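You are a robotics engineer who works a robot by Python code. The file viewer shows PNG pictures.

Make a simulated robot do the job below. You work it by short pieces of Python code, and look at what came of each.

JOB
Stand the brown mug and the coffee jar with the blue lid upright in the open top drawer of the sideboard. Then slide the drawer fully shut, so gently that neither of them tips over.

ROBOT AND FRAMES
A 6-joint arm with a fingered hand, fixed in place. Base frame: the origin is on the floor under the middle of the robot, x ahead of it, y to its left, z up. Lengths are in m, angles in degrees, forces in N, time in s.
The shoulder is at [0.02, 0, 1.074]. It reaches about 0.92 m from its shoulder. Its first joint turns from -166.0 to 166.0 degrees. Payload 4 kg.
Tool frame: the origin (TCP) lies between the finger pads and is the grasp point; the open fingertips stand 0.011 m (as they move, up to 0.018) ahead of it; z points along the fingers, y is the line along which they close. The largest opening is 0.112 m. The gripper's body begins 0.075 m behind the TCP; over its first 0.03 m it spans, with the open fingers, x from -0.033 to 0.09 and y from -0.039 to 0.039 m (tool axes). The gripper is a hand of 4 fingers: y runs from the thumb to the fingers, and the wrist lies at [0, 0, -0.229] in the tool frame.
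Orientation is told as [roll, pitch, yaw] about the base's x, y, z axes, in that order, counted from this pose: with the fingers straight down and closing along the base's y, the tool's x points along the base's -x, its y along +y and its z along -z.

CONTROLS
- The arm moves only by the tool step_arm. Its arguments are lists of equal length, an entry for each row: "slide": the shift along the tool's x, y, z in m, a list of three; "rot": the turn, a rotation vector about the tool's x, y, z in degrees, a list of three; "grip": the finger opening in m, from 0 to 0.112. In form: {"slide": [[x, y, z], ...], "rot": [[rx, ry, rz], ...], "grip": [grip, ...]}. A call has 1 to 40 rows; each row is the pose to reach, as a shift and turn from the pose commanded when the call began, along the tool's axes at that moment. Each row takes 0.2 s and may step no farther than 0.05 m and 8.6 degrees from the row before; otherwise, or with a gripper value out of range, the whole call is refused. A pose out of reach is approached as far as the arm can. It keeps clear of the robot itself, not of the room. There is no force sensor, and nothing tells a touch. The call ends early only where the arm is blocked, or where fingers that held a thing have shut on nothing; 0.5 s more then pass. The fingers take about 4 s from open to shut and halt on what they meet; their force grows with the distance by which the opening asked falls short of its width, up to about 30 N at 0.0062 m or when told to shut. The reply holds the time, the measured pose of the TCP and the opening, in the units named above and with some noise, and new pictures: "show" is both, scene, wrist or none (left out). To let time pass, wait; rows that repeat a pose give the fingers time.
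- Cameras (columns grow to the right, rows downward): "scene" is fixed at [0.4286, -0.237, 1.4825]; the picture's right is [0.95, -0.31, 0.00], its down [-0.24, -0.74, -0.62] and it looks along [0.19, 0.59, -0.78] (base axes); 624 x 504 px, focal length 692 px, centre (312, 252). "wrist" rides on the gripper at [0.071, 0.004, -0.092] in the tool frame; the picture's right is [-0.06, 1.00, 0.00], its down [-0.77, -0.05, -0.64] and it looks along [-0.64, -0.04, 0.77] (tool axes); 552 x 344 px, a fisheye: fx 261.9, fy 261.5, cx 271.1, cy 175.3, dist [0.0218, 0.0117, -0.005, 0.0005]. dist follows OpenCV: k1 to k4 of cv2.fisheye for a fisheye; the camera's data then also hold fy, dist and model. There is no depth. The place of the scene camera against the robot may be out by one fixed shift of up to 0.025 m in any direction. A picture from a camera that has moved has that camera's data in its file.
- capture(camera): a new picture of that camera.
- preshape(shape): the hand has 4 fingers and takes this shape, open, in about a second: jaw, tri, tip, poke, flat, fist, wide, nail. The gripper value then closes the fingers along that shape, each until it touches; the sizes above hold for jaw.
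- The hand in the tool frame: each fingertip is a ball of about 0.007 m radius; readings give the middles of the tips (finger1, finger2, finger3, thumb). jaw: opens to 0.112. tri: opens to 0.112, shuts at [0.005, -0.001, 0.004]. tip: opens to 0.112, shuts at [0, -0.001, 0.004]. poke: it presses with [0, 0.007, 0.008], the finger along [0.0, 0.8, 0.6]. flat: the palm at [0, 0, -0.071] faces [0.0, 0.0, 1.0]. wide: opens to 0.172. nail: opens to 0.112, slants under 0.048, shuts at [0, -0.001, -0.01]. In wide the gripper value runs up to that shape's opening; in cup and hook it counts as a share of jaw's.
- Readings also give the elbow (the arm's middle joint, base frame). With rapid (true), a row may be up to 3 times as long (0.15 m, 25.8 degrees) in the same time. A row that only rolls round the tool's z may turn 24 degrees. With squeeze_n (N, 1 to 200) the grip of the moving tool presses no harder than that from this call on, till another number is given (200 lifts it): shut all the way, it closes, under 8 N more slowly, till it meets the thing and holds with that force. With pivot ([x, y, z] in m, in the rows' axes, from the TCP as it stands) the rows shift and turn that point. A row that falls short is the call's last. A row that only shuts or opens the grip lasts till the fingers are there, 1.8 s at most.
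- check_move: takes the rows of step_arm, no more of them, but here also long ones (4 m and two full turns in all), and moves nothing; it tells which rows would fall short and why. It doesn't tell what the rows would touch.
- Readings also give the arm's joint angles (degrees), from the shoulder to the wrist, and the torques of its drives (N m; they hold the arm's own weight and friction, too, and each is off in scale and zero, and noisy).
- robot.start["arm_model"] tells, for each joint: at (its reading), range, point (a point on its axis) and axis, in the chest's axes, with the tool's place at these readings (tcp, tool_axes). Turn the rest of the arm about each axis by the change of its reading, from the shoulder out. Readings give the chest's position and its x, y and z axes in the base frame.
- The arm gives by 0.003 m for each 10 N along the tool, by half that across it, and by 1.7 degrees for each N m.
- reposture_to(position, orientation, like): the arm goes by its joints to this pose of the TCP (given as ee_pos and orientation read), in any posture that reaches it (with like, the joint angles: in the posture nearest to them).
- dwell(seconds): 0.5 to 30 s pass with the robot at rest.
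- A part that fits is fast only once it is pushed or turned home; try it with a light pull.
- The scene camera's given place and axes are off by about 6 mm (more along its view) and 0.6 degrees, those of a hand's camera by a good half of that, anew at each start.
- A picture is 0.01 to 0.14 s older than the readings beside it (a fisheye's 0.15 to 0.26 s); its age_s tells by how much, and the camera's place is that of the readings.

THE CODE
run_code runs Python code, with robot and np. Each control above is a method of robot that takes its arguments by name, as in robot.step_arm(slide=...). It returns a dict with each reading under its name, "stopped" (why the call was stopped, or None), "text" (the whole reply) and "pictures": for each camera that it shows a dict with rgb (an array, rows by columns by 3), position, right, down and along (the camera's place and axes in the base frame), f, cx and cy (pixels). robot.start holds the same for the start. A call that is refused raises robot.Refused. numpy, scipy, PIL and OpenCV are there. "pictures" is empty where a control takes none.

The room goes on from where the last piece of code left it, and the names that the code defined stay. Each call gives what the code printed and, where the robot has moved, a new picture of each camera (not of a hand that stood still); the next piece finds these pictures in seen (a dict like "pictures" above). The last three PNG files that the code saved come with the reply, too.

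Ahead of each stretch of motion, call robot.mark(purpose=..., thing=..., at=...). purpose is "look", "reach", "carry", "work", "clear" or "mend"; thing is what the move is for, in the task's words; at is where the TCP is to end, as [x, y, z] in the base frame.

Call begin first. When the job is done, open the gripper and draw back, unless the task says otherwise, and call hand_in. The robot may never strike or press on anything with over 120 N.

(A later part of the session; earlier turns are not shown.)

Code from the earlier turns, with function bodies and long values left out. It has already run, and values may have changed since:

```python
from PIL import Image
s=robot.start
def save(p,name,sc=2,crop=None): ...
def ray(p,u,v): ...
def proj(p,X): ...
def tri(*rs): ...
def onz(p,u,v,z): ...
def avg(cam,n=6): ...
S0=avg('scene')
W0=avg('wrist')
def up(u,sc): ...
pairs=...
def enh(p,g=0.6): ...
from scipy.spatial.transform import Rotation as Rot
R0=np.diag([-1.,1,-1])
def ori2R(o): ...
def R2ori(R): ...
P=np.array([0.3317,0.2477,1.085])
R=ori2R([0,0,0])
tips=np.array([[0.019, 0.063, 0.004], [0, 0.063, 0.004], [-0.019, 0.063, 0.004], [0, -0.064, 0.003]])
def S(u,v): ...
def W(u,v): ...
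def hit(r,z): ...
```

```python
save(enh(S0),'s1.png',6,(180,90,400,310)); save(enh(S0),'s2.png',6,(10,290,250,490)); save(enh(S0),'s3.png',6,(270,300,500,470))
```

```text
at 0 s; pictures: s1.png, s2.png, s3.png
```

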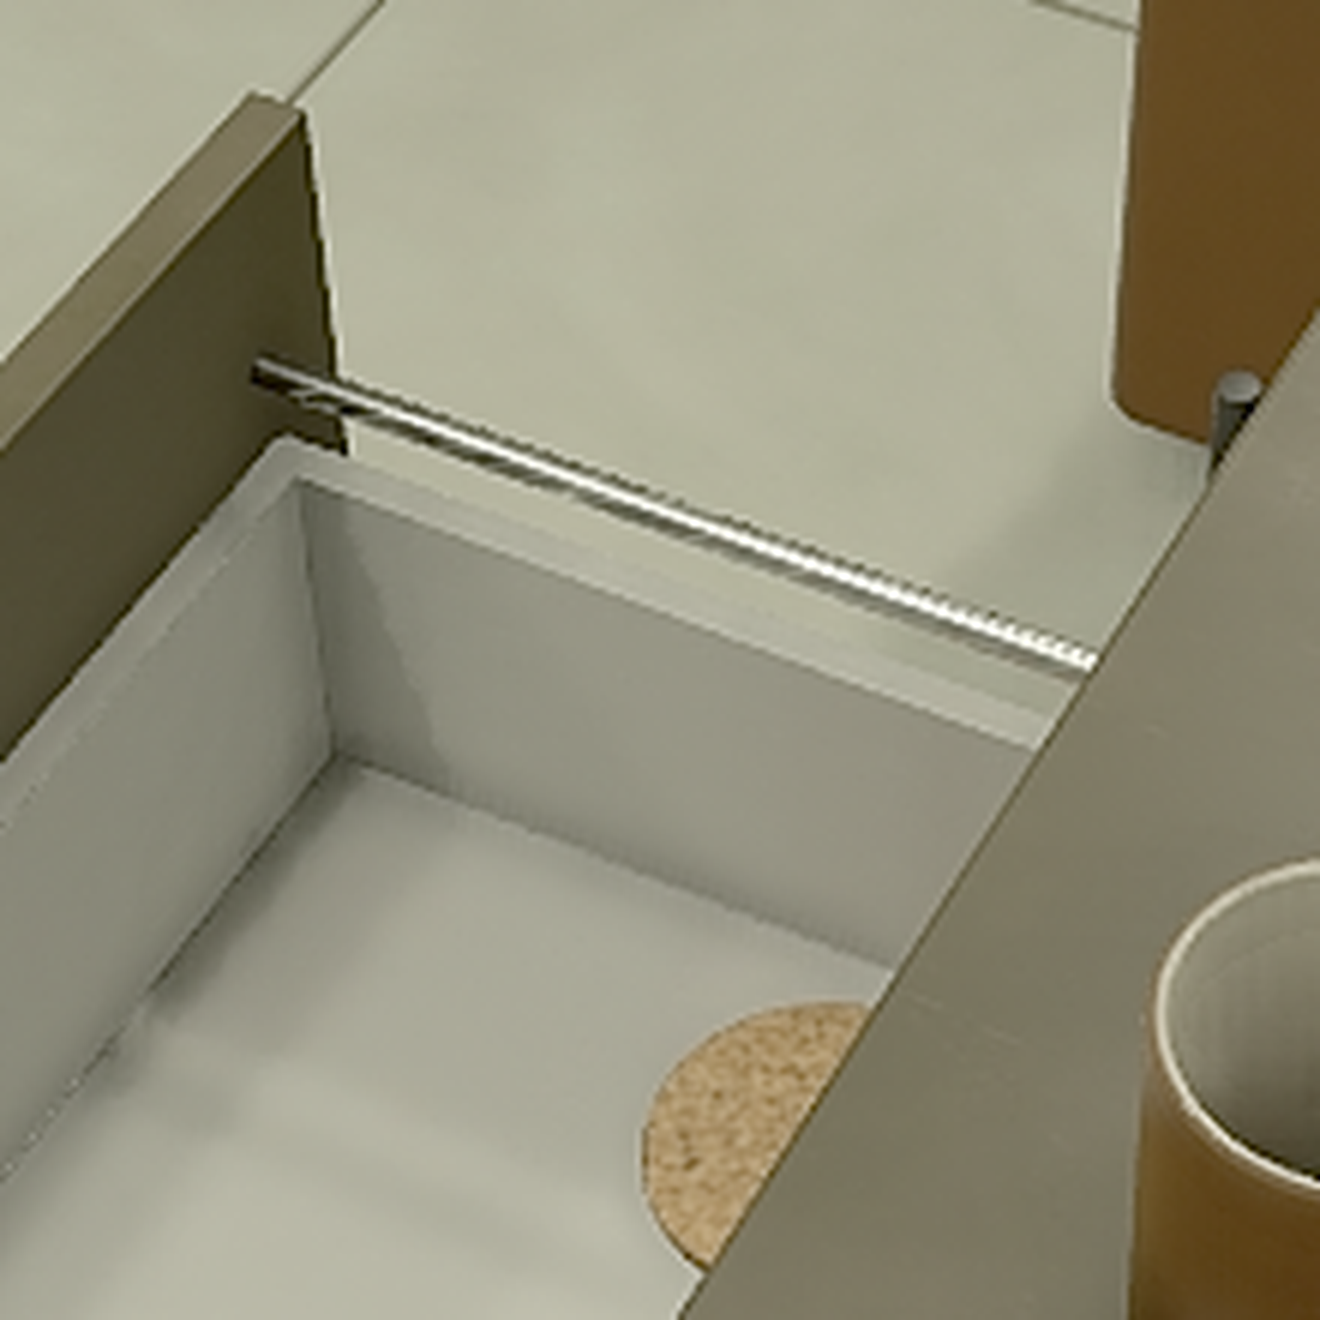

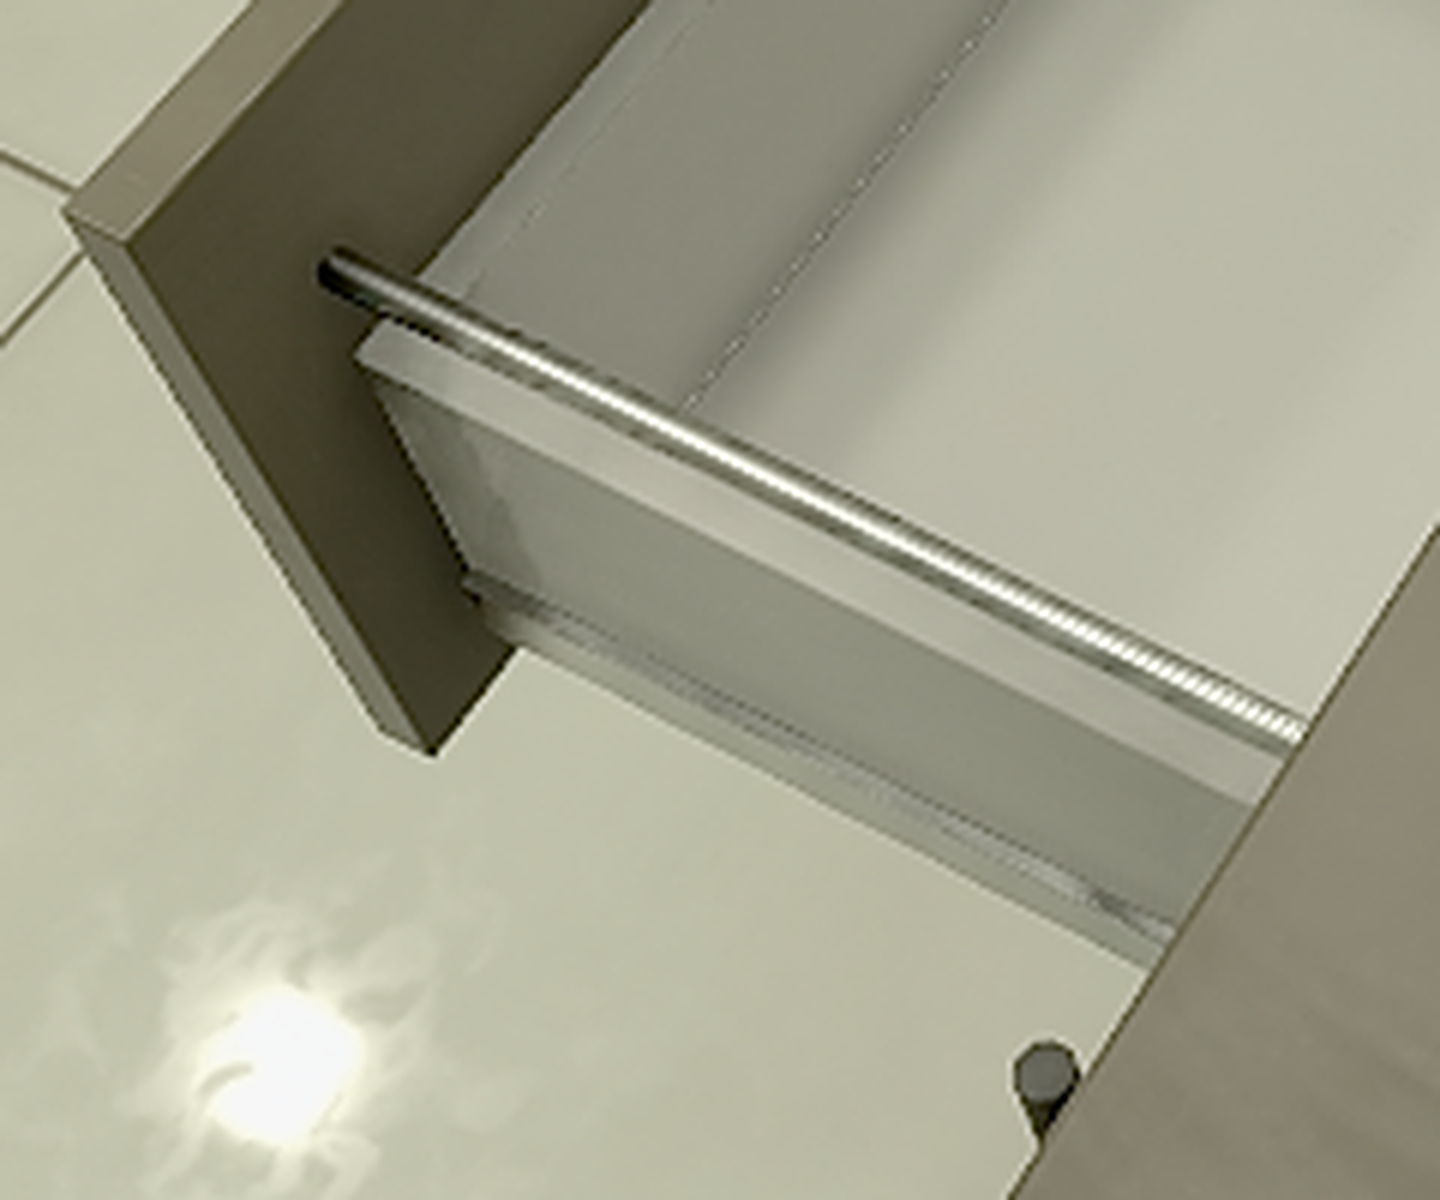

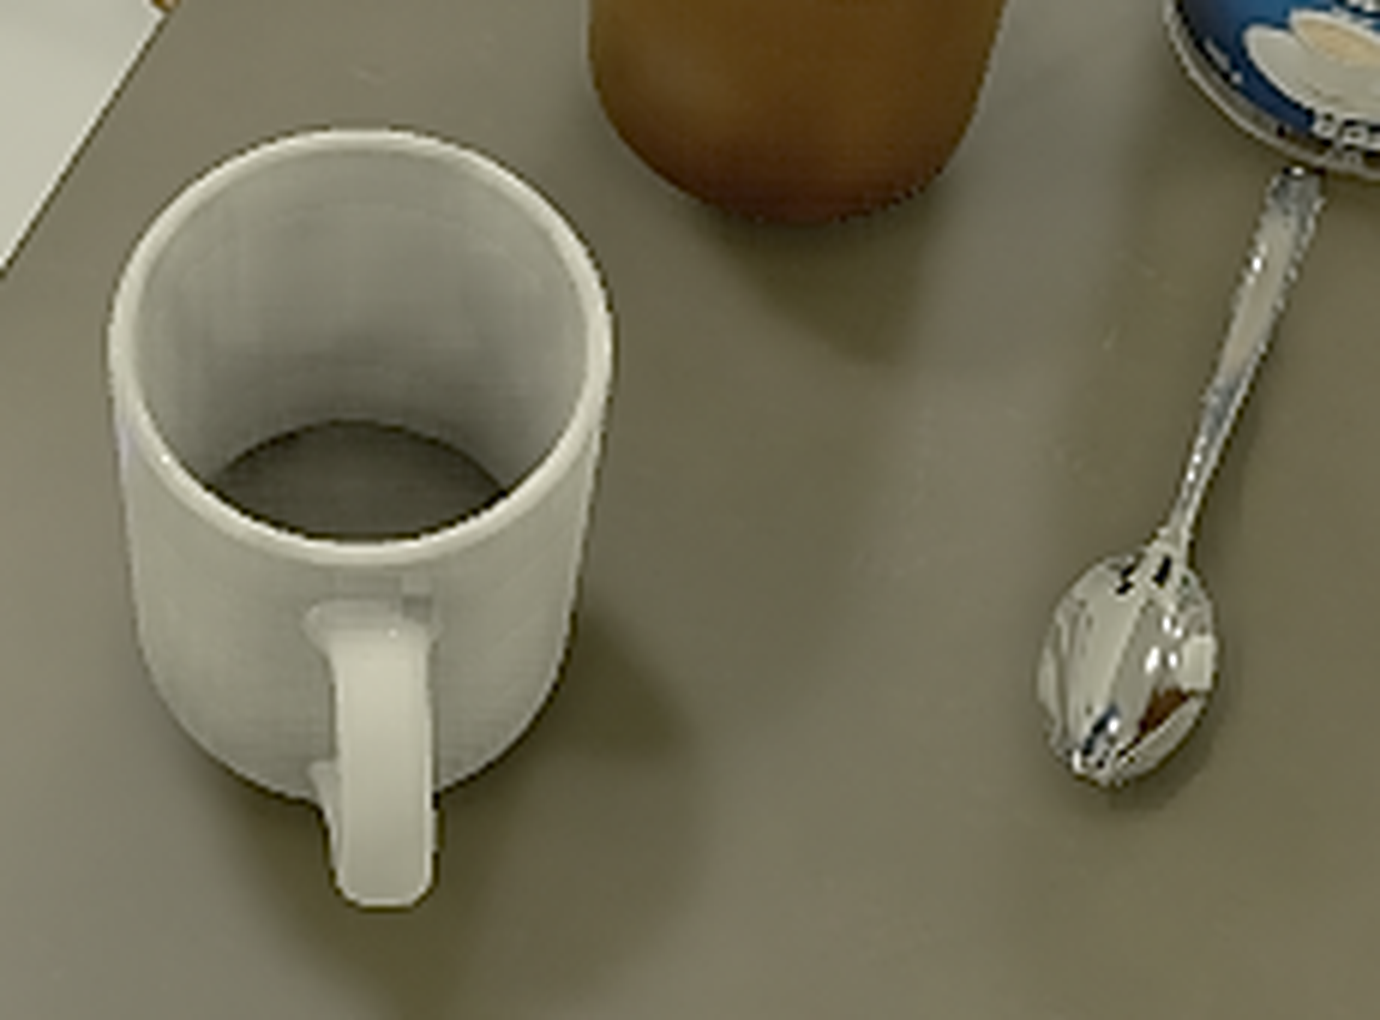

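```python
from scipy.optimize import least_squares
views={'S0':('scene',S0),'W0':('wrist',W0)}
par=dict(ang=44.7,n_e=0.235,z_top=0.788,n_fo=-0.075,n_fi=-0.058,z_ft=0.754,z_fb=0.53,uc=0.617,hw=0.235,z_fl=0.55,n_in=-0.045,hi=0.195,z_w=0.66,z_r=0.70,
 bx=0.665,by=0.168,bz=0.885,br=0.037,bro=0.04,wx=0.545,wy=0.085,wz=0.885,wr=0.039,wro=0.041,jx=0.78,jy=0.145,jz=0.955,jr=0.034,jb=0.042,jzl=0.928,
 c1x=0.64,c1y=0.395,c2x=0.71,c2y=0.315,cr=0.05,gx=0.74,gy=0.25,gz=0.88,gr=0.04)
for k in range(3):
    for nm in ('sp','sr','wp','wr'): par[nm+str(k)]=0.
prior={**{'sp%d'%k:(0,0.013) for k in range(3)},**{'sr%d'%k:(0,0.45) for k in range(3)},**{'wp%d'%k:(0,0.003) for k in range(3)},**{'wr%d'%k:(0,0.3) for k in range(3)}}
def corr(kind,p,q=None):
    q=q or par; c=dict(p); Rm=np.stack([p['right'],p['down'],p['along']],1)
    a='s' if kind=='scene' else 'w'
    dp=np.array([q[a+'p%d'%k] for k in range(3)]); dr=np.array([q[a+'r%d'%k] for k in range(3)])
    c['position']=np.array(p['position'])+Rm@dp
    R2=Rm@Rot.from_rotvec(dr,degrees=True).as_matrix()
    c['right'],c['down'],c['along']=R2.T
    return c
def UN(q=None):
    q=q or par; a=np.radians(q['ang']); return np.array([np.cos(a),np.sin(a),0]),np.array([np.sin(a),-np.cos(a),0])
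def F(u,n,z,q=None):
    U,N=UN(q); return U*u+N*n+np.array([0,0,z])
def toF(X):
    U,N=UN(); X=np.asarray(X); return np.stack([X@U,X@N,X[...,2]],-1)
obs=[]
def add(view,crop,sc,pts,kind,fn,sig=0.6,name=''):
    for (u,v) in pts: obs.append((view,np.array([crop[0]+up(u,sc),crop[1]+up(v,sc)]),kind,fn,sig,name))
def resid(q,detail=False):
    cams={k:corr(kd,p,q) for k,(kd,p) in views.items()}
    out=[];names=[]
    for view,uv,kind,fn,sig,name in obs:
        c=cams[view]; g=fn(q)
        if kind=='pt':
            e=list((proj(c,g)[0]-uv)/sig)
        elif kind=='line':
            o,d=ray(c,*uv); nn=np.cross(g[0]-o,g[1]-o); nn/=np.linalg.norm(nn); e=[(d@nn)*c['f']/sig]
        elif kind=='circ':
            x,y,z,r=g; X=hit(ray(c,*uv),z); a=np.arctan2(X[1]-y,X[0]-x)
            pp=proj(c,[[x+r*np.cos(a+t),y+r*np.sin(a+t),z] for t in (0,0.01)]); t=pp[1]-pp[0]; t/=np.linalg.norm(t); w=uv-pp[0]
            e=[(t[0]*w[1]-t[1]*w[0])/sig]
        elif kind=='cyl':
            x,y,z,r=g; o,d=ray(c,*uv); dd=d[:2]/np.linalg.norm(d[:2]); w=np.array([x,y])-o[:2]
            e=[(abs(dd[0]*w[1]-dd[1]*w[0])-r)*c['f']/np.linalg.norm(np.array([x,y,z])-o)/sig]
        out+=e; names+=[(view,name)]*len(e)
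    for k,(m,sg) in prior.items(): out.append((q[k]-m)/sg); names.append(('prior',k))
    return (np.array(out),names) if detail else np.array(out)
def solve(show=True):
    ks=list(par); x0=np.array([par[k] for k in ks])
    f=lambda x: np.concatenate([resid(dict(zip(ks,x))),(x-x0)*0.3])
    r=least_squares(f,x0,loss='soft_l1',f_scale=2,x_scale='jac',max_nfev=15)
    sd=np.sqrt(np.diag(np.linalg.pinv(r.jac.T@r.jac)))
    par.update(zip(ks,r.x))
    if show:
        print('; '.join('%s %.4f(%.4f)'%(k,par[k],s) for k,s in zip(ks,sd)))
        e,nm=resid(par,True); print('rms',np.sqrt(np.mean(e**2)),[(n,round(float(x),1)) for n,x in zip(nm,e) if abs(x)>2.2])
brim=lambda q:(q['bx'],q['by'],q['bz']-0.001,q['br']); bcyl=lambda q:(q['bx'],q['by'],q['bz']-0.05,q['bro'])
wrim=lambda q:(q['wx'],q['wy'],q['wz']-0.001,q['wr']); wcyl=lambda q:(q['wx'],q['wy'],q['wz']-0.05,q['wro'])
jtop=lambda q:(q['jx'],q['jy'],q['jz']-0.001,q['jr']-0.0005); jcyl=lambda q:(q['jx'],q['jy'],q['jz']-0.015,q['jr']); jlow=lambda q:(q['jx'],q['jy'],q['jzl'],q['jr'])
co1=lambda q:(q['c1x'],q['c1y'],q['z_fl']+0.003,q['cr']); co2=lambda q:(q['c2x'],q['c2y'],q['z_fl']+0.003,q['cr'])
grim=lambda q:(q['gx'],q['gy'],q['gz'],q['gr'])
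Lu=lambda n,z:(lambda q:(F(0,q[n],q[z],q),F(1,q[n],q[z],q)))
edge=Lu('n_e','z_top'); fo=Lu('n_fo','z_ft'); fi=Lu('n_fi','z_ft')
rail0=lambda q:(F(q['uc']-q['hi']-0.006,0,q['z_r'],q),F(q['uc']-q['hi']-0.006,1,q['z_r'],q))
rail1=lambda q:(F(q['uc']+q['hi']+0.006,0,q['z_r'],q),F(q['uc']+q['hi']+0.006,1,q['z_r'],q))
flfar=lambda q:(F(q['uc']+q['hi'],0,q['z_fl'],q),F(q['uc']+q['hi'],1,q['z_fl'],q))
wfar=lambda q:(F(q['uc']+q['hi'],0,q['z_w'],q),F(q['uc']+q['hi'],1,q['z_w'],q))
Pst=np.array([0.3317,0.2477,1.085])
for t,uv in zip(tips[1:],[(200,607),(332,580),(258,1215)]):
    add('S0',(0,0),6,[uv],'pt',(lambda X:(lambda q:X))(Pst+R0@t),2.0,'tip')
c=(340,130)
add('S0',c,5,[(168,640),(335,518),(526,668),(365,795)],'circ',brim,0.5,'brim')
add('S0',c,5,[(150,740),(141,860),(510,770),(482,865)],'cyl',bcyl,0.7,'bcyl')
add('S0',c,5,[(955,386)],'pt',lambda q:[q['jx'],q['jy'],q['jz']],0.7,'lidc')
add('S0',c,5,[(935,273),(1122,415)],'circ',jtop,0.7,'jtop')
add('S0',c,5,[(778,400),(1100,490)],'cyl',jcyl,0.7,'jcyl')
add('S0',c,5,[(950,597),(820,550)],'circ',jlow,0.7,'jlow')
add('S0',c,5,[(353,208),(500,106),(681,240),(535,342)],'circ',grim,0.6,'grim')
add('S0',c,5,[(820,1000),(680,942),(940,955)],'circ',lambda q:(q['jx'],q['jy'],q['z_top']+0.005,q['jb']),1.5,'jbot')
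c=(270,300)
add('S0',c,6,[(120,350),(360,137),(601,345),(365,553)],'circ',wrim,0.5,'wrim')
add('S0',c,6,[(125,520),(590,520)],'cyl',wcyl,0.7,'wcyl')
add('S0',c,6,[(795,226),(680,190),(900,195)],'circ',lambda q:(q['bx'],q['by'],q['z_top']+0.003,q['bro']-0.002),1.5,'bbot')
add('S0',c,6,[(290,797),(460,782)],'circ',lambda q:(q['wx'],q['wy'],q['z_top']+0.003,q['wro']-0.002),1.5,'wbot')
c=(180,90)
add('S0',c,6,[(254,92)],'pt',lambda q:F(q['uc']+q['hw'],q['n_fo'],q['z_ft'],q),0.6,'fc')
add('S0',c,6,[(304,110)],'pt',lambda q:F(q['uc']+q['hw'],q['n_fi'],q['z_ft'],q),0.6,'fc')
add('S0',c,6,[(336,752)],'pt',lambda q:F(q['uc']+q['hi'],q['n_in'],q['z_fl'],q),0.6,'flc')
add('S0',c,6,[(300,478)],'pt',lambda q:F(q['uc']+q['hi'],q['n_in'],q['z_w'],q),0.6,'wc')
add('S0',c,6,[(256,370)],'pt',lambda q:F(q['uc']+q['hi']+0.006,q['n_fi'],q['z_r'],q),0.8,'railend')
add('S0',c,6,[(1090,665)],'line',rail1,0.8,'rail1')
add('S0',c,6,[(890,974)],'line',flfar,0.6,'flfar'); add('S0',c,6,[(1030,750)],'line',wfar,0.6,'wfar')
add('S0',c,6,[(1319,311),(678,1318)],'line',edge,0.6,'edge')
add('S0',c,6,[(641,1155),(830,1001),(700,1050),(690,1262)],'circ',co1,0.8,'co1')
add('S0',(0,0),2.5,[(1225,0)],'line',edge,0.8,'edge')
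c=(10,290)
add('S0',c,6,[(62,210)],'pt',lambda q:F(q['uc']-q['hw'],q['n_fo'],q['z_ft'],q),0.6,'fc0')
add('S0',c,6,[(127,243)],'pt',lambda q:F(q['uc']-q['hw'],q['n_fi'],q['z_ft'],q),0.6,'fc0')
add('S0',c,6,[(433,757)],'pt',lambda q:F(q['uc']-q['hw'],q['n_fi'],q['z_fb'],q),0.6,'fb0')
add('S0',c,6,[(328,265)],'pt',lambda q:F(q['uc']-q['hi']-0.006,q['n_fi'],q['z_r'],q),0.8,'railend')
add('S0',c,6,[(1298,738)],'line',rail0,0.8,'rail0')
add('S0',c,6,[(1438,525),(1008,1198)],'line',edge,0.6,'edge')
add('S0',c,6,[(692,400),(988,22)],'line',Lu('n_in','z_fl'),0.6,'flfront')
c=(140,130)
add('W0',c,5,[(392,540),(490,494),(590,558),(500,608)],'circ',brim,0.5,'brim')
add('W0',c,5,[(86,290),(160,252),(298,365),(215,420),(268,300)],'circ',wrim,0.5,'wrim')
add('W0',c,5,[(413,430),(600,410)],'cyl',bcyl,0.6,'bcyl'); add('W0',c,5,[(122,205),(335,260)],'cyl',wcyl,0.6,'wcyl')
add('W0',c,5,[(510,316)],'circ',lambda q:(q['bx'],q['by'],q['z_top']+0.003,q['bro']-0.002),0.8,'bbot')
add('W0',c,5,[(240,85),(320,122)],'circ',lambda q:(q['wx'],q['wy'],q['z_top']+0.003,q['wro']-0.002),0.8,'wbot')
add('W0',c,5,[(460,813),(465,872)],'circ',jtop,0.5,'jtop'); add('W0',c,5,[(389,815),(540,820)],'cyl',jcyl,0.5,'jcyl')
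add('W0',c,5,[(780,615),(686,660),(872,660)],'circ',grim,1.0,'grim')
add('W0',c,5,[(385,5),(640,183),(1000,445)],'line',edge,1.0,'edge')
add('W0',(0,0),3,[(240,118)],'line',edge,1.0,'edge')
c=(170,0)
add('W0',c,5,[(718,672),(815,590),(895,660),(800,747)],'circ',co1,0.6,'co1')
add('W0',c,5,[(579,782),(668,707),(749,775),(660,850)],'circ',co2,0.6,'co2')
add('W0',c,5,[(1410,747)],'pt',lambda q:F(q['uc']+q['hw'],q['n_fo'],q['z_ft'],q),0.8,'fc')
add('W0',c,5,[(1385,770)],'pt',lambda q:F(q['uc']+q['hw'],q['n_fi'],q['z_ft'],q),0.8,'fc')
add('W0',c,5,[(866,2),(1170,368),(1268,500)],'line',fo,0.6,'fo')
add('W0',c,5,[(1060,595),(720,872)],'line',flfar,1.0,'flfar')
add('W0',c,5,[(660,8),(480,195)],'line',rail0,0.8,'rail0')
add('W0',c,5,[(1030,855),(900,945)],'line',rail1,1.0,'rail1')
solve()
```

```text
ang 44.8696(0.2895); n_e 0.2335(0.0044); z_top 0.7886(0.0076); n_fo -0.0684(0.0054); n_fi -0.0514(0.0052); z_ft 0.7584(0.0086); z_fb 0.5164(0.0135); uc 0.6127(0.0056); hw 0.2375(0.0047); z_fl 0.5485(0.0128); n_in -0.0376(0.0053); hi 0.1943(0.0040); z_w 0.6640(0.0106); z_r 0.6971(0.0098); bx 0.6660(0.0064); by 0.1687(0.0039); bz 0.8882(0.0060); br 0.0390(0.0008); bro 0.0401(0.0009); wx 0.5445(0.0041); wy 0.0817(0.0042); wz 0.8882(0.0059); wr 0.0394(0.0008); wro 0.0409(0.0009); jx 0.7834(0.0087); jy 0.1440(0.0043); jz 0.9598(0.0050); jr 0.0337(0.0008); jb 0.0429(0.0017); jzl 0.8654(0.0066); c1x 0.6396(0.0064); c1y 0.4039(0.0064); c2x 0.7137(0.0080); c2y 0.3223(0.0054); cr 0.0523(0.0013); gx 0.7594(0.0082); gy 0.2818(0.0049); gz 0.8846(0.0063); gr 0.0403(0.0009); sp0 -0.0043(0.0050); sr0 0.0222(0.1524); wp0 0.0061(0.0038); wr0 -0.0443(0.2000); sp1 0.0034(0.0029); sr1 -0.2131(0.2243); wp1 -0.0005(0.0025); wr1 -0.0803(0.2295); sp2 -0.0112(0.0106); sr2 -0.0495(0.2441); wp2 -0.0104(0.0028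); wr2 -0.4790(0.2490)
rms 0.7502875221366164 [(('prior', 'wp2'), -3.5)]
at 0 s; pictures: none, as the robot has not moved
```

```python
def solve(show=True):
    ks=list(par); x0=np.array([par[k] for k in ks])
    xs=np.array([0.3 if (k=='ang' or k[:2] in('sr',) or k in('wr0','wr1','wr2')) else 0.003 for k in ks])
    f=lambda y: np.concatenate([resid(dict(zip(ks,x0+y*xs))),y*0.003])
    y=np.zeros(len(ks))
    for it in range(8):
        r0=f(y); J=np.stack([(f(y+1e-3*np.eye(len(ks))[i])-r0)/1e-3 for i in range(len(ks))],1)
        w=1/np.sqrt(1+(r0/2.5)**2)
        H=J.T@(J*w[:,None]); dy=-np.linalg.solve(H,J.T@(w*r0)); dy*=min(1,4/np.abs(dy).max()); y+=dy
        if np.abs(dy).max()<0.02: break
    sd=np.sqrt(np.diag(np.linalg.inv(H)))*xs
    par.update(zip(ks,x0+y*xs))
    if show:
        print(it,'; '.join('%s %.4f(%.4f)'%(k,par[k],s) for k,s in zip(ks,sd)))
        e,nm=resid(par,True); print('rms',np.sqrt(np.mean(e**2)),[(n,round(float(x),1)) for n,x in zip(nm,e) if abs(x)>2.2])
par['jzl']=0.93
solve()
```

```text
6 ang 44.8527(0.2626); n_e 0.2255(0.0035); z_top 0.8108(0.0059); n_fo -0.0570(0.0043); n_fi -0.0409(0.0042); z_ft 0.7856(0.0066); z_fb 0.5616(0.0104); uc 0.5969(0.0044); hw 0.2226(0.0036); z_fl 0.5906(0.0099); n_in -0.0284(0.0043); hi 0.1815(0.0031); z_w 0.6977(0.0082); z_r 0.7279(0.0076); bx 0.6450(0.0050); by 0.1683(0.0030); bz 0.9045(0.0047); br 0.0365(0.0006); bro 0.0375(0.0007); wx 0.5311(0.0033); wy 0.0870(0.0031); wz 0.9041(0.0046); wr 0.0370(0.0006); wro 0.0384(0.0007); jx 0.7549(0.0068); jy 0.1441(0.0032); jz 0.9719(0.0039); jr 0.0315(0.0006); jb 0.0393(0.0015); jzl 0.9462(0.0043); c1x 0.6192(0.0050); c1y 0.3888(0.0051); c2x 0.6878(0.0063); c2y 0.3122(0.0044); cr 0.0487(0.0010); gx 0.7328(0.0065); gy 0.2740(0.0039); gz 0.9016(0.0050); gr 0.0378(0.0007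); sp0 -0.0156(0.0041); sr0 0.3754(0.1416); wp0 0.0018(0.0026); wr0 -0.1832(0.1914); sp1 0.0033(0.0023); sr1 -0.3547(0.2117); wp1 0.0011(0.0022); wr1 -0.1782(0.2236); sp2 0.0199(0.0081); sr2 0.1524(0.2194); wp2 -0.0059(0.0021); wr2 -0.2582(0.2148)
rms 0.5983757595521237 []
at 0 s; pictures: none, as the robot has not moved
```

```python
def C(v): return corr(*views[v])
def RAY(v,crop,sc,u,w): return ray(C(v),crop[0]+up(u,sc),crop[1]+up(w,sc))
h=tri(RAY('S0',(340,130),5,397,490),RAY('W0',(140,130),5,640,575)); print(h, np.degrees(np.arctan2(h[0][1]-par['by'],h[0][0]-par['bx'])))
cmdP=np.array([0.3317,0.2477,1.085]); cmdR=R0.copy(); cmdG=0.112
def TR(yaw,tilt): return Rot.from_euler('z',yaw,degrees=True).as_matrix()@Rot.from_euler('y',-tilt,degrees=True).as_matrix()@R0
from scipy.interpolate import BSpline
def sm(t): t=np.clip(t,0,1); return t*t*(3-2*t)
def plan(pts,Rend=None,g=None,n=12,rwin=(0,1),gwin=(0,1),prof=None):
    cp=np.array([cmdP]+[np.array(p,float) for p in pts]); k=min(2,len(cp)-1)
    kn=np.r_[[0]*k,np.linspace(0,1,len(cp)-k+1),[1]*k]; d=BSpline(kn,cp,k)(np.linspace(0,1,600))
    L=np.r_[0,np.cumsum(np.linalg.norm(np.diff(d,axis=0),axis=1))]
    t=np.arange(1,n+1)/n; s=(prof or sm)(t)
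    Ps=np.stack([np.interp(s*L[-1],L,d[:,i]) for i in range(3)],1)
    rv=Rot.from_matrix(cmdR.T@(cmdR if Rend is None else Rend)).as_rotvec()
    Rs=[cmdR@Rot.from_rotvec(rv*a).as_matrix() for a in sm((t-rwin[0])/(rwin[1]-rwin[0]))]
    g=cmdG if g is None else g
    Gs=cmdG+(g-cmdG)*np.clip((t-gwin[0])/(gwin[1]-gwin[0]),0,1)
    return Ps,Rs,Gs
def rows(pl):
    Ps,Rs,Gs=pl
    return dict(slide=[(cmdR.T@(p-cmdP)).tolist() for p in Ps],rot=[Rot.from_matrix(cmdR.T@r).as_rotvec(degrees=True).tolist() for r in Rs],grip=[float(round(g,4)) for g in Gs])
def chk(pl):
    Ps=np.vstack([cmdP,pl[0]]); print('max step',np.linalg.norm(np.diff(Ps,axis=0),axis=1).max())
    print(robot.check_move(**rows(pl))['text'])
def run(pl,**kw):
    global cmdP,cmdR,cmdG,last
    last=robot.step_arm(**rows(pl),**kw)
    cmdP,cmdR,cmdG=np.array(pl[0][-1]),np.array(pl[1][-1]),float(pl[2][-1])
    print('stopped',last['stopped'],'| cmd',cmdP,R2ori(cmdR)); print(last['text'])
    return last
Rm=TR(45,15); print(Rm)
Gm=np.array([par['bx'],par['by'],par['bz']-0.025]); pre=Gm-Rm[:,2]*0.105; print(pre)
pl=plan([[0.52,0.16,1.075],pre],Rm,n=14); chk(pl)
chk(([pre,Gm,Gm+[0,0,0.06],F(0.66,0.055,0.95),F(0.66,0.055,0.65)],[Rm]*5,[0.1]*5))
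```

```text
(array([0.6812, 0.2193, 0.8873]), [0.0009753848408652914, 0.0009753848408652482]) 54.5976552961331
[[-0.683  -0.7071  0.183 ]
 [-0.683   0.7071  0.183 ]
 [-0.2588  0.     -0.9659]]
[0.6258 0.1491 0.981 ]
max step 0.03561404031174872
every row is in reach
fingertips at the last pose, as now bent (base frame): [[0.57, 0.181, 0.972], [0.583, 0.194, 0.976], [0.596, 0.207, 0.981], [0.672, 0.104, 0.978]]
max step 0.3271714624784404
every row is in reach
fingertips at the last pose, as now bent (base frame): [[0.451, 0.458, 0.641], [0.464, 0.471, 0.645], [0.477, 0.484, 0.65], [0.552, 0.382, 0.647]]
at 0 s; pictures: scene, wrist
```

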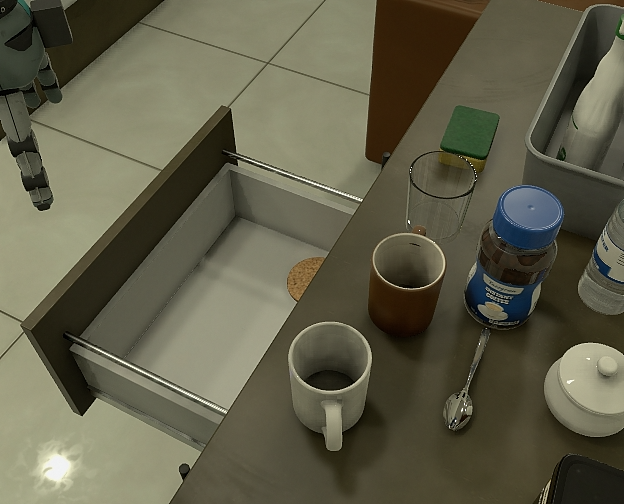

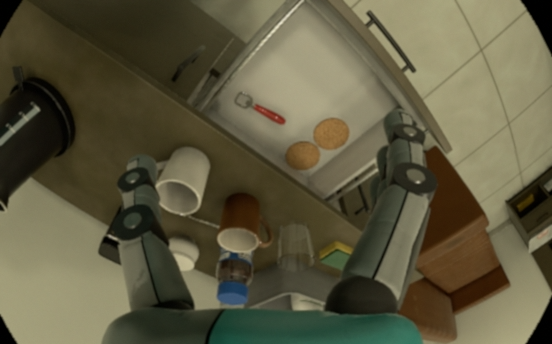

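```python
Rm=TR(45,8); pre=Gm-Rm[:,2]*0.095
robot.mark(purpose='reach',thing='brown mug',at=Gm.tolist())
run(plan([[0.54,0.165,1.075],pre],Rm,n=14))
S1=avg('scene'); W1=avg('wrist'); views['S1']=('scene',S1); views['W1']=('wrist',W1); P1,R1=cmdP.copy(),cmdR.copy()
save(enh(S1),'s1.png',4,(270,100,600,400)); save(enh(W1),'w1.png',3); save(enh(W1),'w2.png',5,(140,40,420,320))
```

```text
stopped None | cmd [0.6357 0.159  0.9736] [-0. -8. 45.]
time: 3.2
ee_pos: [0.6366, 0.1591, 0.9733]
orientation: [0.0, -8.0, 45.1]
finger_gap: 0.112
shape: jaw
fingertips: [[0.0187, 0.0628, 0.0047], [-0.0002, 0.0618, 0.0058], [-0.0184, 0.0618, 0.0049], [-0.0004, -0.0633, 0.0026]]
joint angles: [-11.9, 49.7, 0.0, 65.9, -8.1, 57.3, -116.1]
joint torques: [0.0, -26.55, 0.63, -8.82, -0.2, 0.05, -0.18]
elbow: [0.3304, 0.064, 1.2946]
joints allow a turn about the tool's z of: [280.0, -50.0]
chest position: [0.0007, 0.0004, 1.0734]
chest axes: [[1.0, 0.0, 0.0], [0.0, 1.0, 0.0], [0.0, 0.0, 1.0]]
at 3 s; pictures: scene, wrist, s1.png, w1.png, w2.png
```

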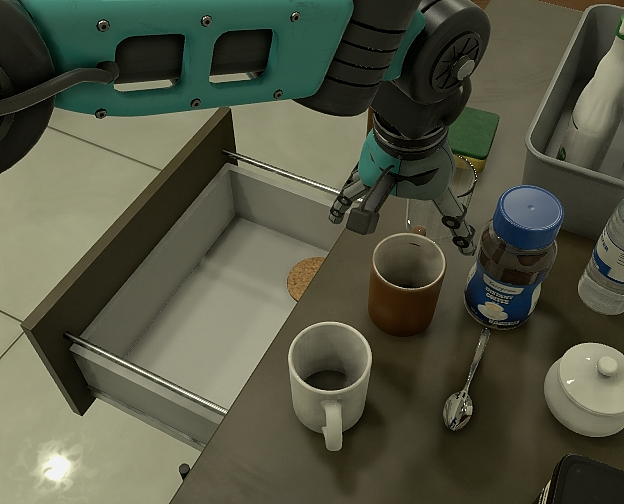

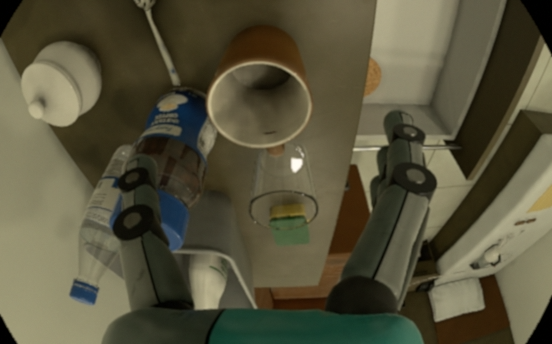

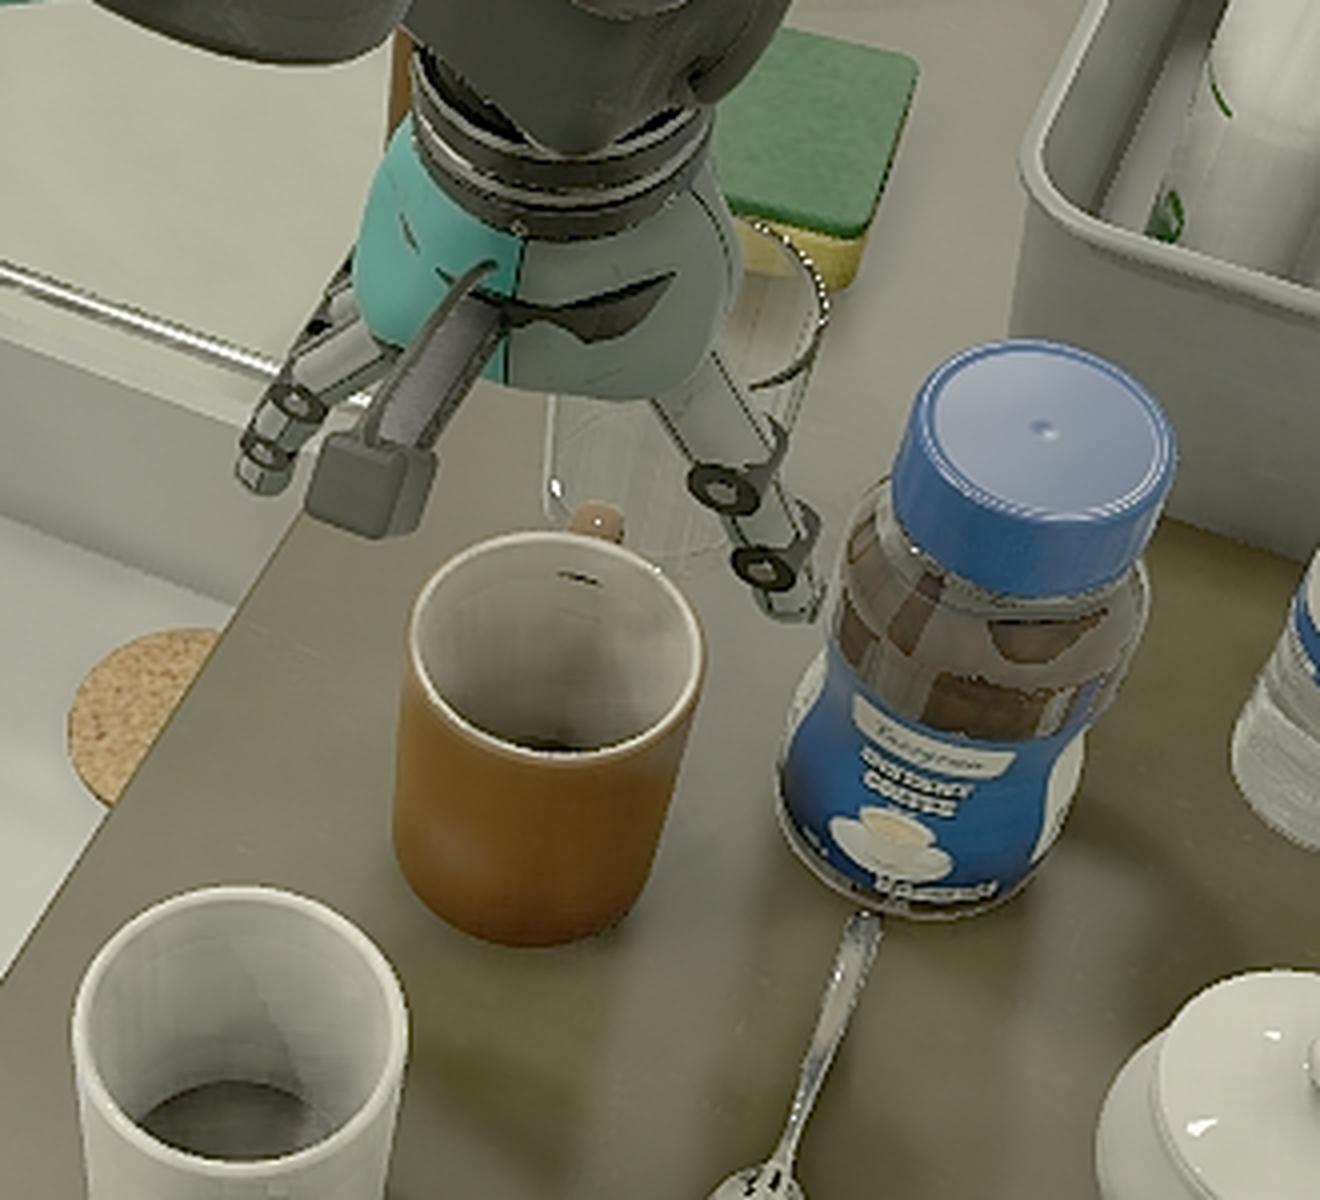

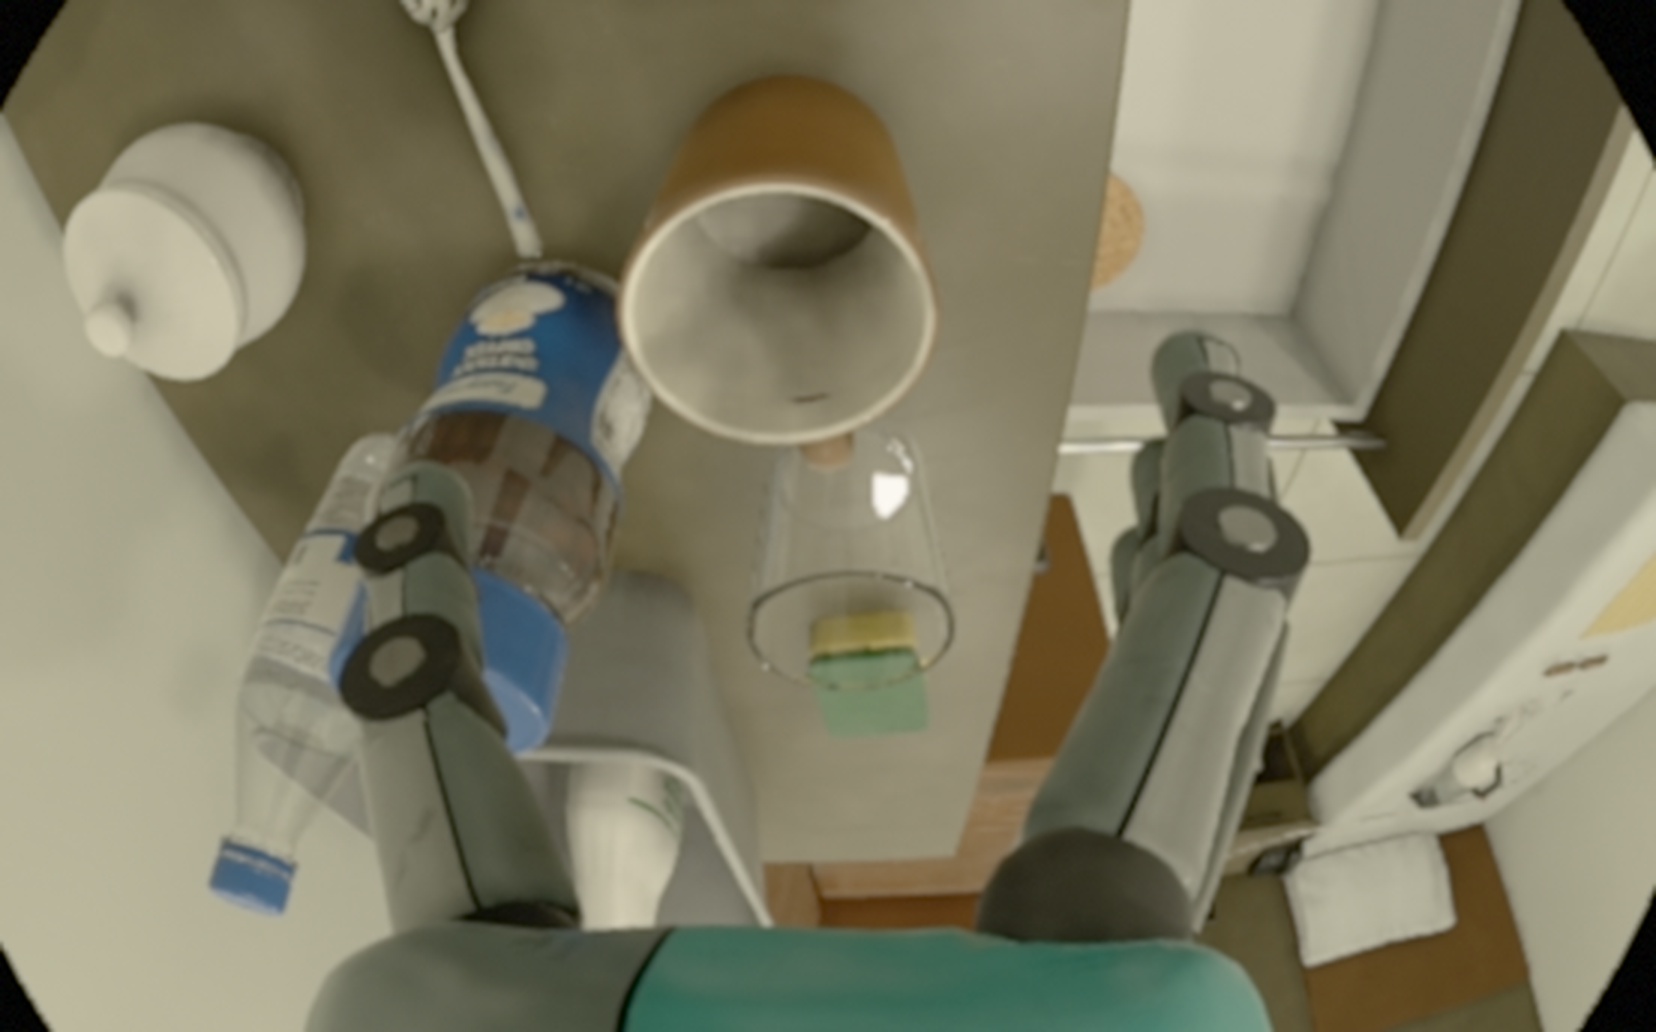

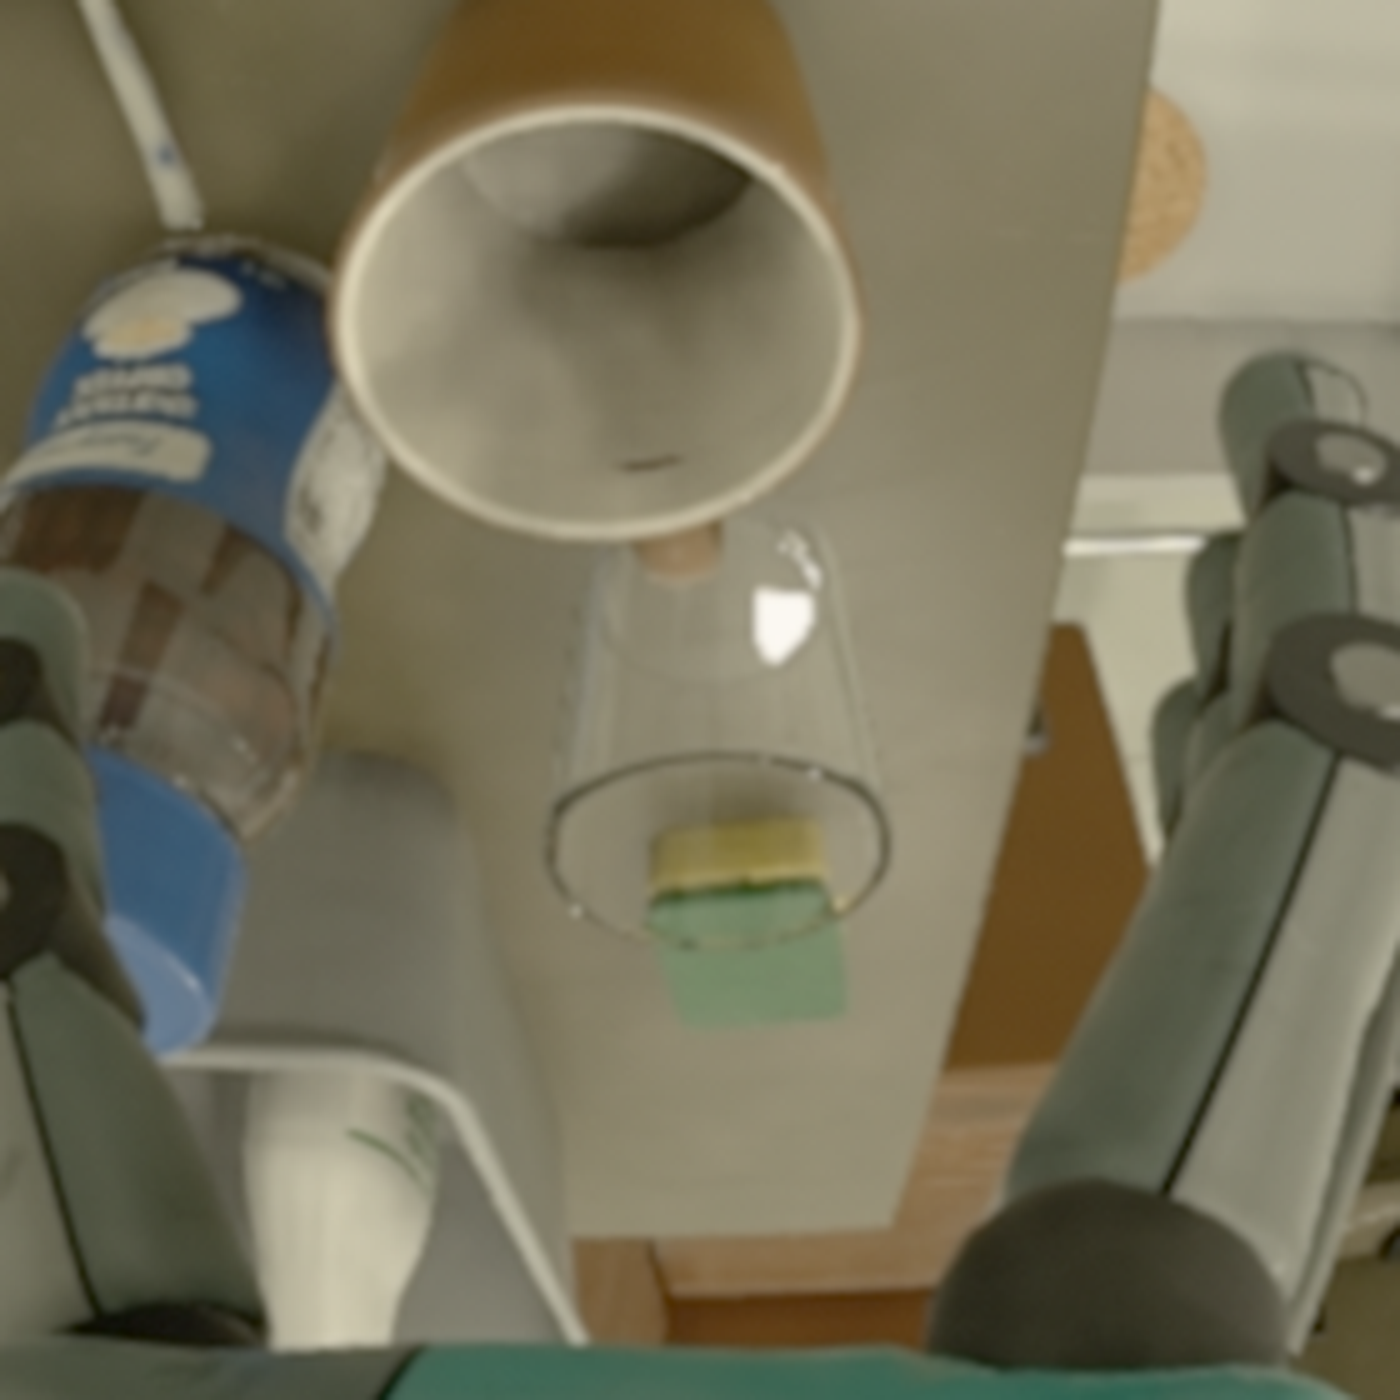

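```python
c=(140,40)
add('W1',c,5,[(345,315),(590,112),(851,325),(600,532),(430,163),(770,170),(410,462),(780,473)],'circ',brim,0.5,'brim')
add('W1',c,5,[(552,850),(720,758),(886,845),(720,946)],'circ',grim,0.5,'grim')
add('W1',c,5,[(1160,2),(1112,320),(1050,620),(945,1065)],'line',edge,0.5,'edge')
add('W1',c,5,[(243,900),(225,985)],'cyl',jcyl,0.7,'jcyl')
add('W1',c,5,[(110,750),(190,795)],'circ',jlow,0.7,'jlow')
c=(0,0)
add('W1',c,3,[(790,75),(725,98),(855,98)],'circ',lambda q:(q['bx'],q['by'],q['z_top']+0.003,q['bro']-0.002),1.2,'bbot')
add('W1',c,3,[(1144,230),(1125,183),(1110,282)],'circ',co1,0.6,'co1')
add('W1',c,3,[(1292,316)],'pt',lambda q:F(q['uc']+q['hi'],q['n_in'],q['z_fl'],q),0.6,'flc')
add('W1',c,3,[(1352,404)],'pt',lambda q:F(q['uc']+q['hi'],q['n_in'],q['z_w'],q),0.7,'wc')
add('W1',c,3,[(1100,311)],'line',flfar,0.6,'flfar')
add('W1',c,3,[(1403,536)],'pt',lambda q:F(q['uc']+q['hw'],q['n_fi'],q['z_ft'],q),0.8,'fc')
add('W1',c,3,[(1421,541)],'pt',lambda q:F(q['uc']+q['hw'],q['n_fo'],q['z_ft'],q),0.8,'fc')
add('W1',c,3,[(1384,441)],'pt',lambda q:F(q['uc']+q['hi']+0.006,q['n_fi'],q['z_r'],q),0.8,'railend')
add('W1',c,3,[(1065,446)],'line',rail1,0.8,'rail1')
par.update(m0=0.67,m1=0.2,m2=0.89,k0=0.73,k1=0.11,k2=0.84)
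mk=lambda q:[q['m0'],q['m1'],q['m2']]; kk=lambda q:[q['k0'],q['k1'],q['k2']]
add('W1',(140,40),5,[(650,464)],'pt',mk,0.5,'mark'); add('S0',(340,130),5,[(373,572)],'pt',mk,0.5,'mark')
add('W1',(140,40),5,[(143,335)],'pt',kk,0.7,'label'); add('S0',(340,130),5,[(773,882)],'pt',kk,0.7,'label')
add('S1',(270,100),4,[(790,596)],'pt',(lambda X:(lambda q:X))(P1+R1@tips[3]),2.0,'tip')
add('S1',(270,100),4,[(266,472)],'pt',(lambda X:(lambda q:X))(P1+R1@tips[0]),2.0,'tip')
solve()
```

```text
3 ang 44.9025(0.1507); n_e 0.2311(0.0021); z_top 0.8056(0.0017); n_fo -0.0574(0.0020); n_fi -0.0405(0.0022); z_ft 0.7800(0.0019); z_fb 0.5502(0.0032); uc 0.5983(0.0009); hw 0.2264(0.0007); z_fl 0.5814(0.0025); n_in -0.0272(0.0023); hi 0.1843(0.0007); z_w 0.6906(0.0022); z_r 0.7214(0.0020); bx 0.6520(0.0010); by 0.1653(0.0012); bz 0.9022(0.0016); br 0.0372(0.0002); bro 0.0383(0.0004); wx 0.5359(0.0010); wy 0.0822(0.0013); wz 0.9014(0.0016); wr 0.0378(0.0002); wro 0.0392(0.0004); jx 0.7635(0.0014); jy 0.1406(0.0014); jz 0.9715(0.0018); jr 0.0321(0.0003); jb 0.0397(0.0013); jzl 0.9452(0.0018); c1x 0.6251(0.0013); c1y 0.3882(0.0013); c2x 0.6956(0.0021); c2y 0.3098(0.0017); cr 0.0497(0.0006); gx 0.7415(0.0014); gy 0.2740(0.0016); gz 0.8977(0.0020); gr 0.0381(0.0003); sp0 -0.0094(0.0021); sr0 0.1398(0.1194); wp0 0.0047(0.0013); wr0 -0.2158(0.1044); sp1 0.0027(0.0016); sr1 -0.4079(0.1278); wp1 0.0019(0.0011); wr1 -0.6877(0.1182); sp2 0.0070(0.0025); sr2 0.0252(0.1423); wp2 -0.0097(0.0016); wr2 -0.2807(0.1430); m0 0.6710(0.0018); m1 0.1920(0.0020); m2 0.8895(0.0032); k0 0.7364(0.0018); k1 0.1135(0.0015); k2 0.8486(0.0026)
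rms 0.6937409468594371 [(('W1', 'fc'), 2.3), (('prior', 'wp2'), -3.2), (('prior', 'wr1'), -2.3)]
at 3 s; pictures: none, as the robot has not moved
```

```python
prior['wp2']=(0,0.007); prior['wp0']=(0,0.004); prior['wr1']=(0,0.4); solve()
for nm,a,b in [('thDIP',(400,537),(765,570)),('thPIP',(398,662),(724,492)),('f1DIP',(1230,395),(263,452)),('f1PIP',(1248,528),(297,405))]:
    X,e=tri(RAY('W1',(0,0),3,*a),RAY('S1',(270,100),4,*b)); print(nm,R1.T@(X-P1),e)
```

```text
2 ang 44.8606(0.1522); n_e 0.2308(0.0022); z_top 0.8066(0.0018); n_fo -0.0579(0.0021); n_fi -0.0409(0.0022); z_ft 0.7804(0.0019); z_fb 0.5505(0.0032); uc 0.5980(0.0009); hw 0.2265(0.0007); z_fl 0.5818(0.0025); n_in -0.0276(0.0024); hi 0.1845(0.0007); z_w 0.6909(0.0023); z_r 0.7219(0.0020); bx 0.6515(0.0010); by 0.1646(0.0013); bz 0.9032(0.0017); br 0.0372(0.0002); bro 0.0383(0.0004); wx 0.5354(0.0011); wy 0.0816(0.0014); wz 0.9025(0.0017); wr 0.0378(0.0002); wro 0.0392(0.0004); jx 0.7629(0.0014); jy 0.1398(0.0014); jz 0.9726(0.0019); jr 0.0321(0.0003); jb 0.0396(0.0013); jzl 0.9464(0.0018); c1x 0.6251(0.0013); c1y 0.3877(0.0014); c2x 0.6956(0.0022); c2y 0.3089(0.0018); cr 0.0498(0.0006); gx 0.7411(0.0014); gy 0.2731(0.0017); gz 0.8989(0.0021); gr 0.0381(0.0003); sp0 -0.0100(0.0021); sr0 0.1317(0.1199); wp0 0.0049(0.0013); wr0 -0.2254(0.1050); sp1 0.0026(0.0016); sr1 -0.3775(0.1288); wp1 0.0021(0.0011); wr1 -0.7748(0.1230); sp2 0.0061(0.0026); sr2 0.0483(0.1427); wp2 -0.0111(0.0017); wr2 -0.2699(0.1430); m0 0.6706(0.0018); m1 0.1913(0.0021); m2 0.8904(0.0032); k0 0.7358(0.0018); k1 0.1126(0.0015); k2 0.8499(0.0026)
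rms 0.6418457471391201 [(('W1', 'fc'), 2.2)]
thDIP [ 0.0103 -0.0596 -0.0195] [0.0005178023947023639, 0.0005178023947021547]
thPIP [ 0.0118 -0.0475 -0.0457] [0.00048497470484477174, 0.00048497470484471183]
f1DIP [ 0.0299  0.0572 -0.0227] [0.00011175039427690541, 0.00011175039427694251]
f1PIP [ 0.0323  0.0463 -0.0507] [4.919389382081031e-05, 4.919389382084791e-05]
at 3 s; pictures: none, as the robot has not moved
```

```python
Gm=np.array([par['bx'],par['by'],par['bz']-0.026])-Rm[:,2]*0.004
robot.mark(purpose='reach',thing='brown mug',at=Gm.tolist())
pl=plan([Gm+[-0.002,-0.002,0.05],Gm],Rm,g=0.098,n=8)
pl=(np.vstack([pl[0],Gm]),pl[1]+[Rm],np.r_[pl[2],0.0])
run(pl,squeeze_n=20)
S2=avg('scene',3); W2=avg('wrist',3); views['S2']=('scene',S2); views['W2']=('wrist',W2)
save(enh(S2),'s1.png',4,(270,130,600,400)); save(enh(W2),'w1.png',2.5)
```

```text
stopped None | cmd [0.6511 0.1642 0.8812] [-0. -8. 45.]
time: 7.4
ee_pos: [0.6513, 0.1635, 0.8813]
orientation: [0.0, -8.0, 45.1]
finger_gap: 0.0682
shape: jaw
fingertips: [[0.0193, 0.0366, 0.0031], [0.0002, 0.0438, 0.0048], [-0.0192, 0.0414, 0.0041], [0.0003, -0.0428, 0.0035]]
joint angles: [-12.2, 59.2, 0.0, 64.1, -6.8, 49.8, -117.5]
joint torques: [-0.75, -28.31, 0.18, -8.74, -0.35, -0.07, -0.05]
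elbow: [0.3643, 0.0747, 1.2412]
joints allow a turn about the tool's z of: [290.0, -50.0]
chest position: [0.0007, 0.0004, 1.0734]
chest axes: [[1.0, 0.0, 0.0], [0.0, 1.0, 0.0], [0.0, 0.0, 1.0]]
at 7 s; pictures: scene, wrist, s1.png, w1.png
```

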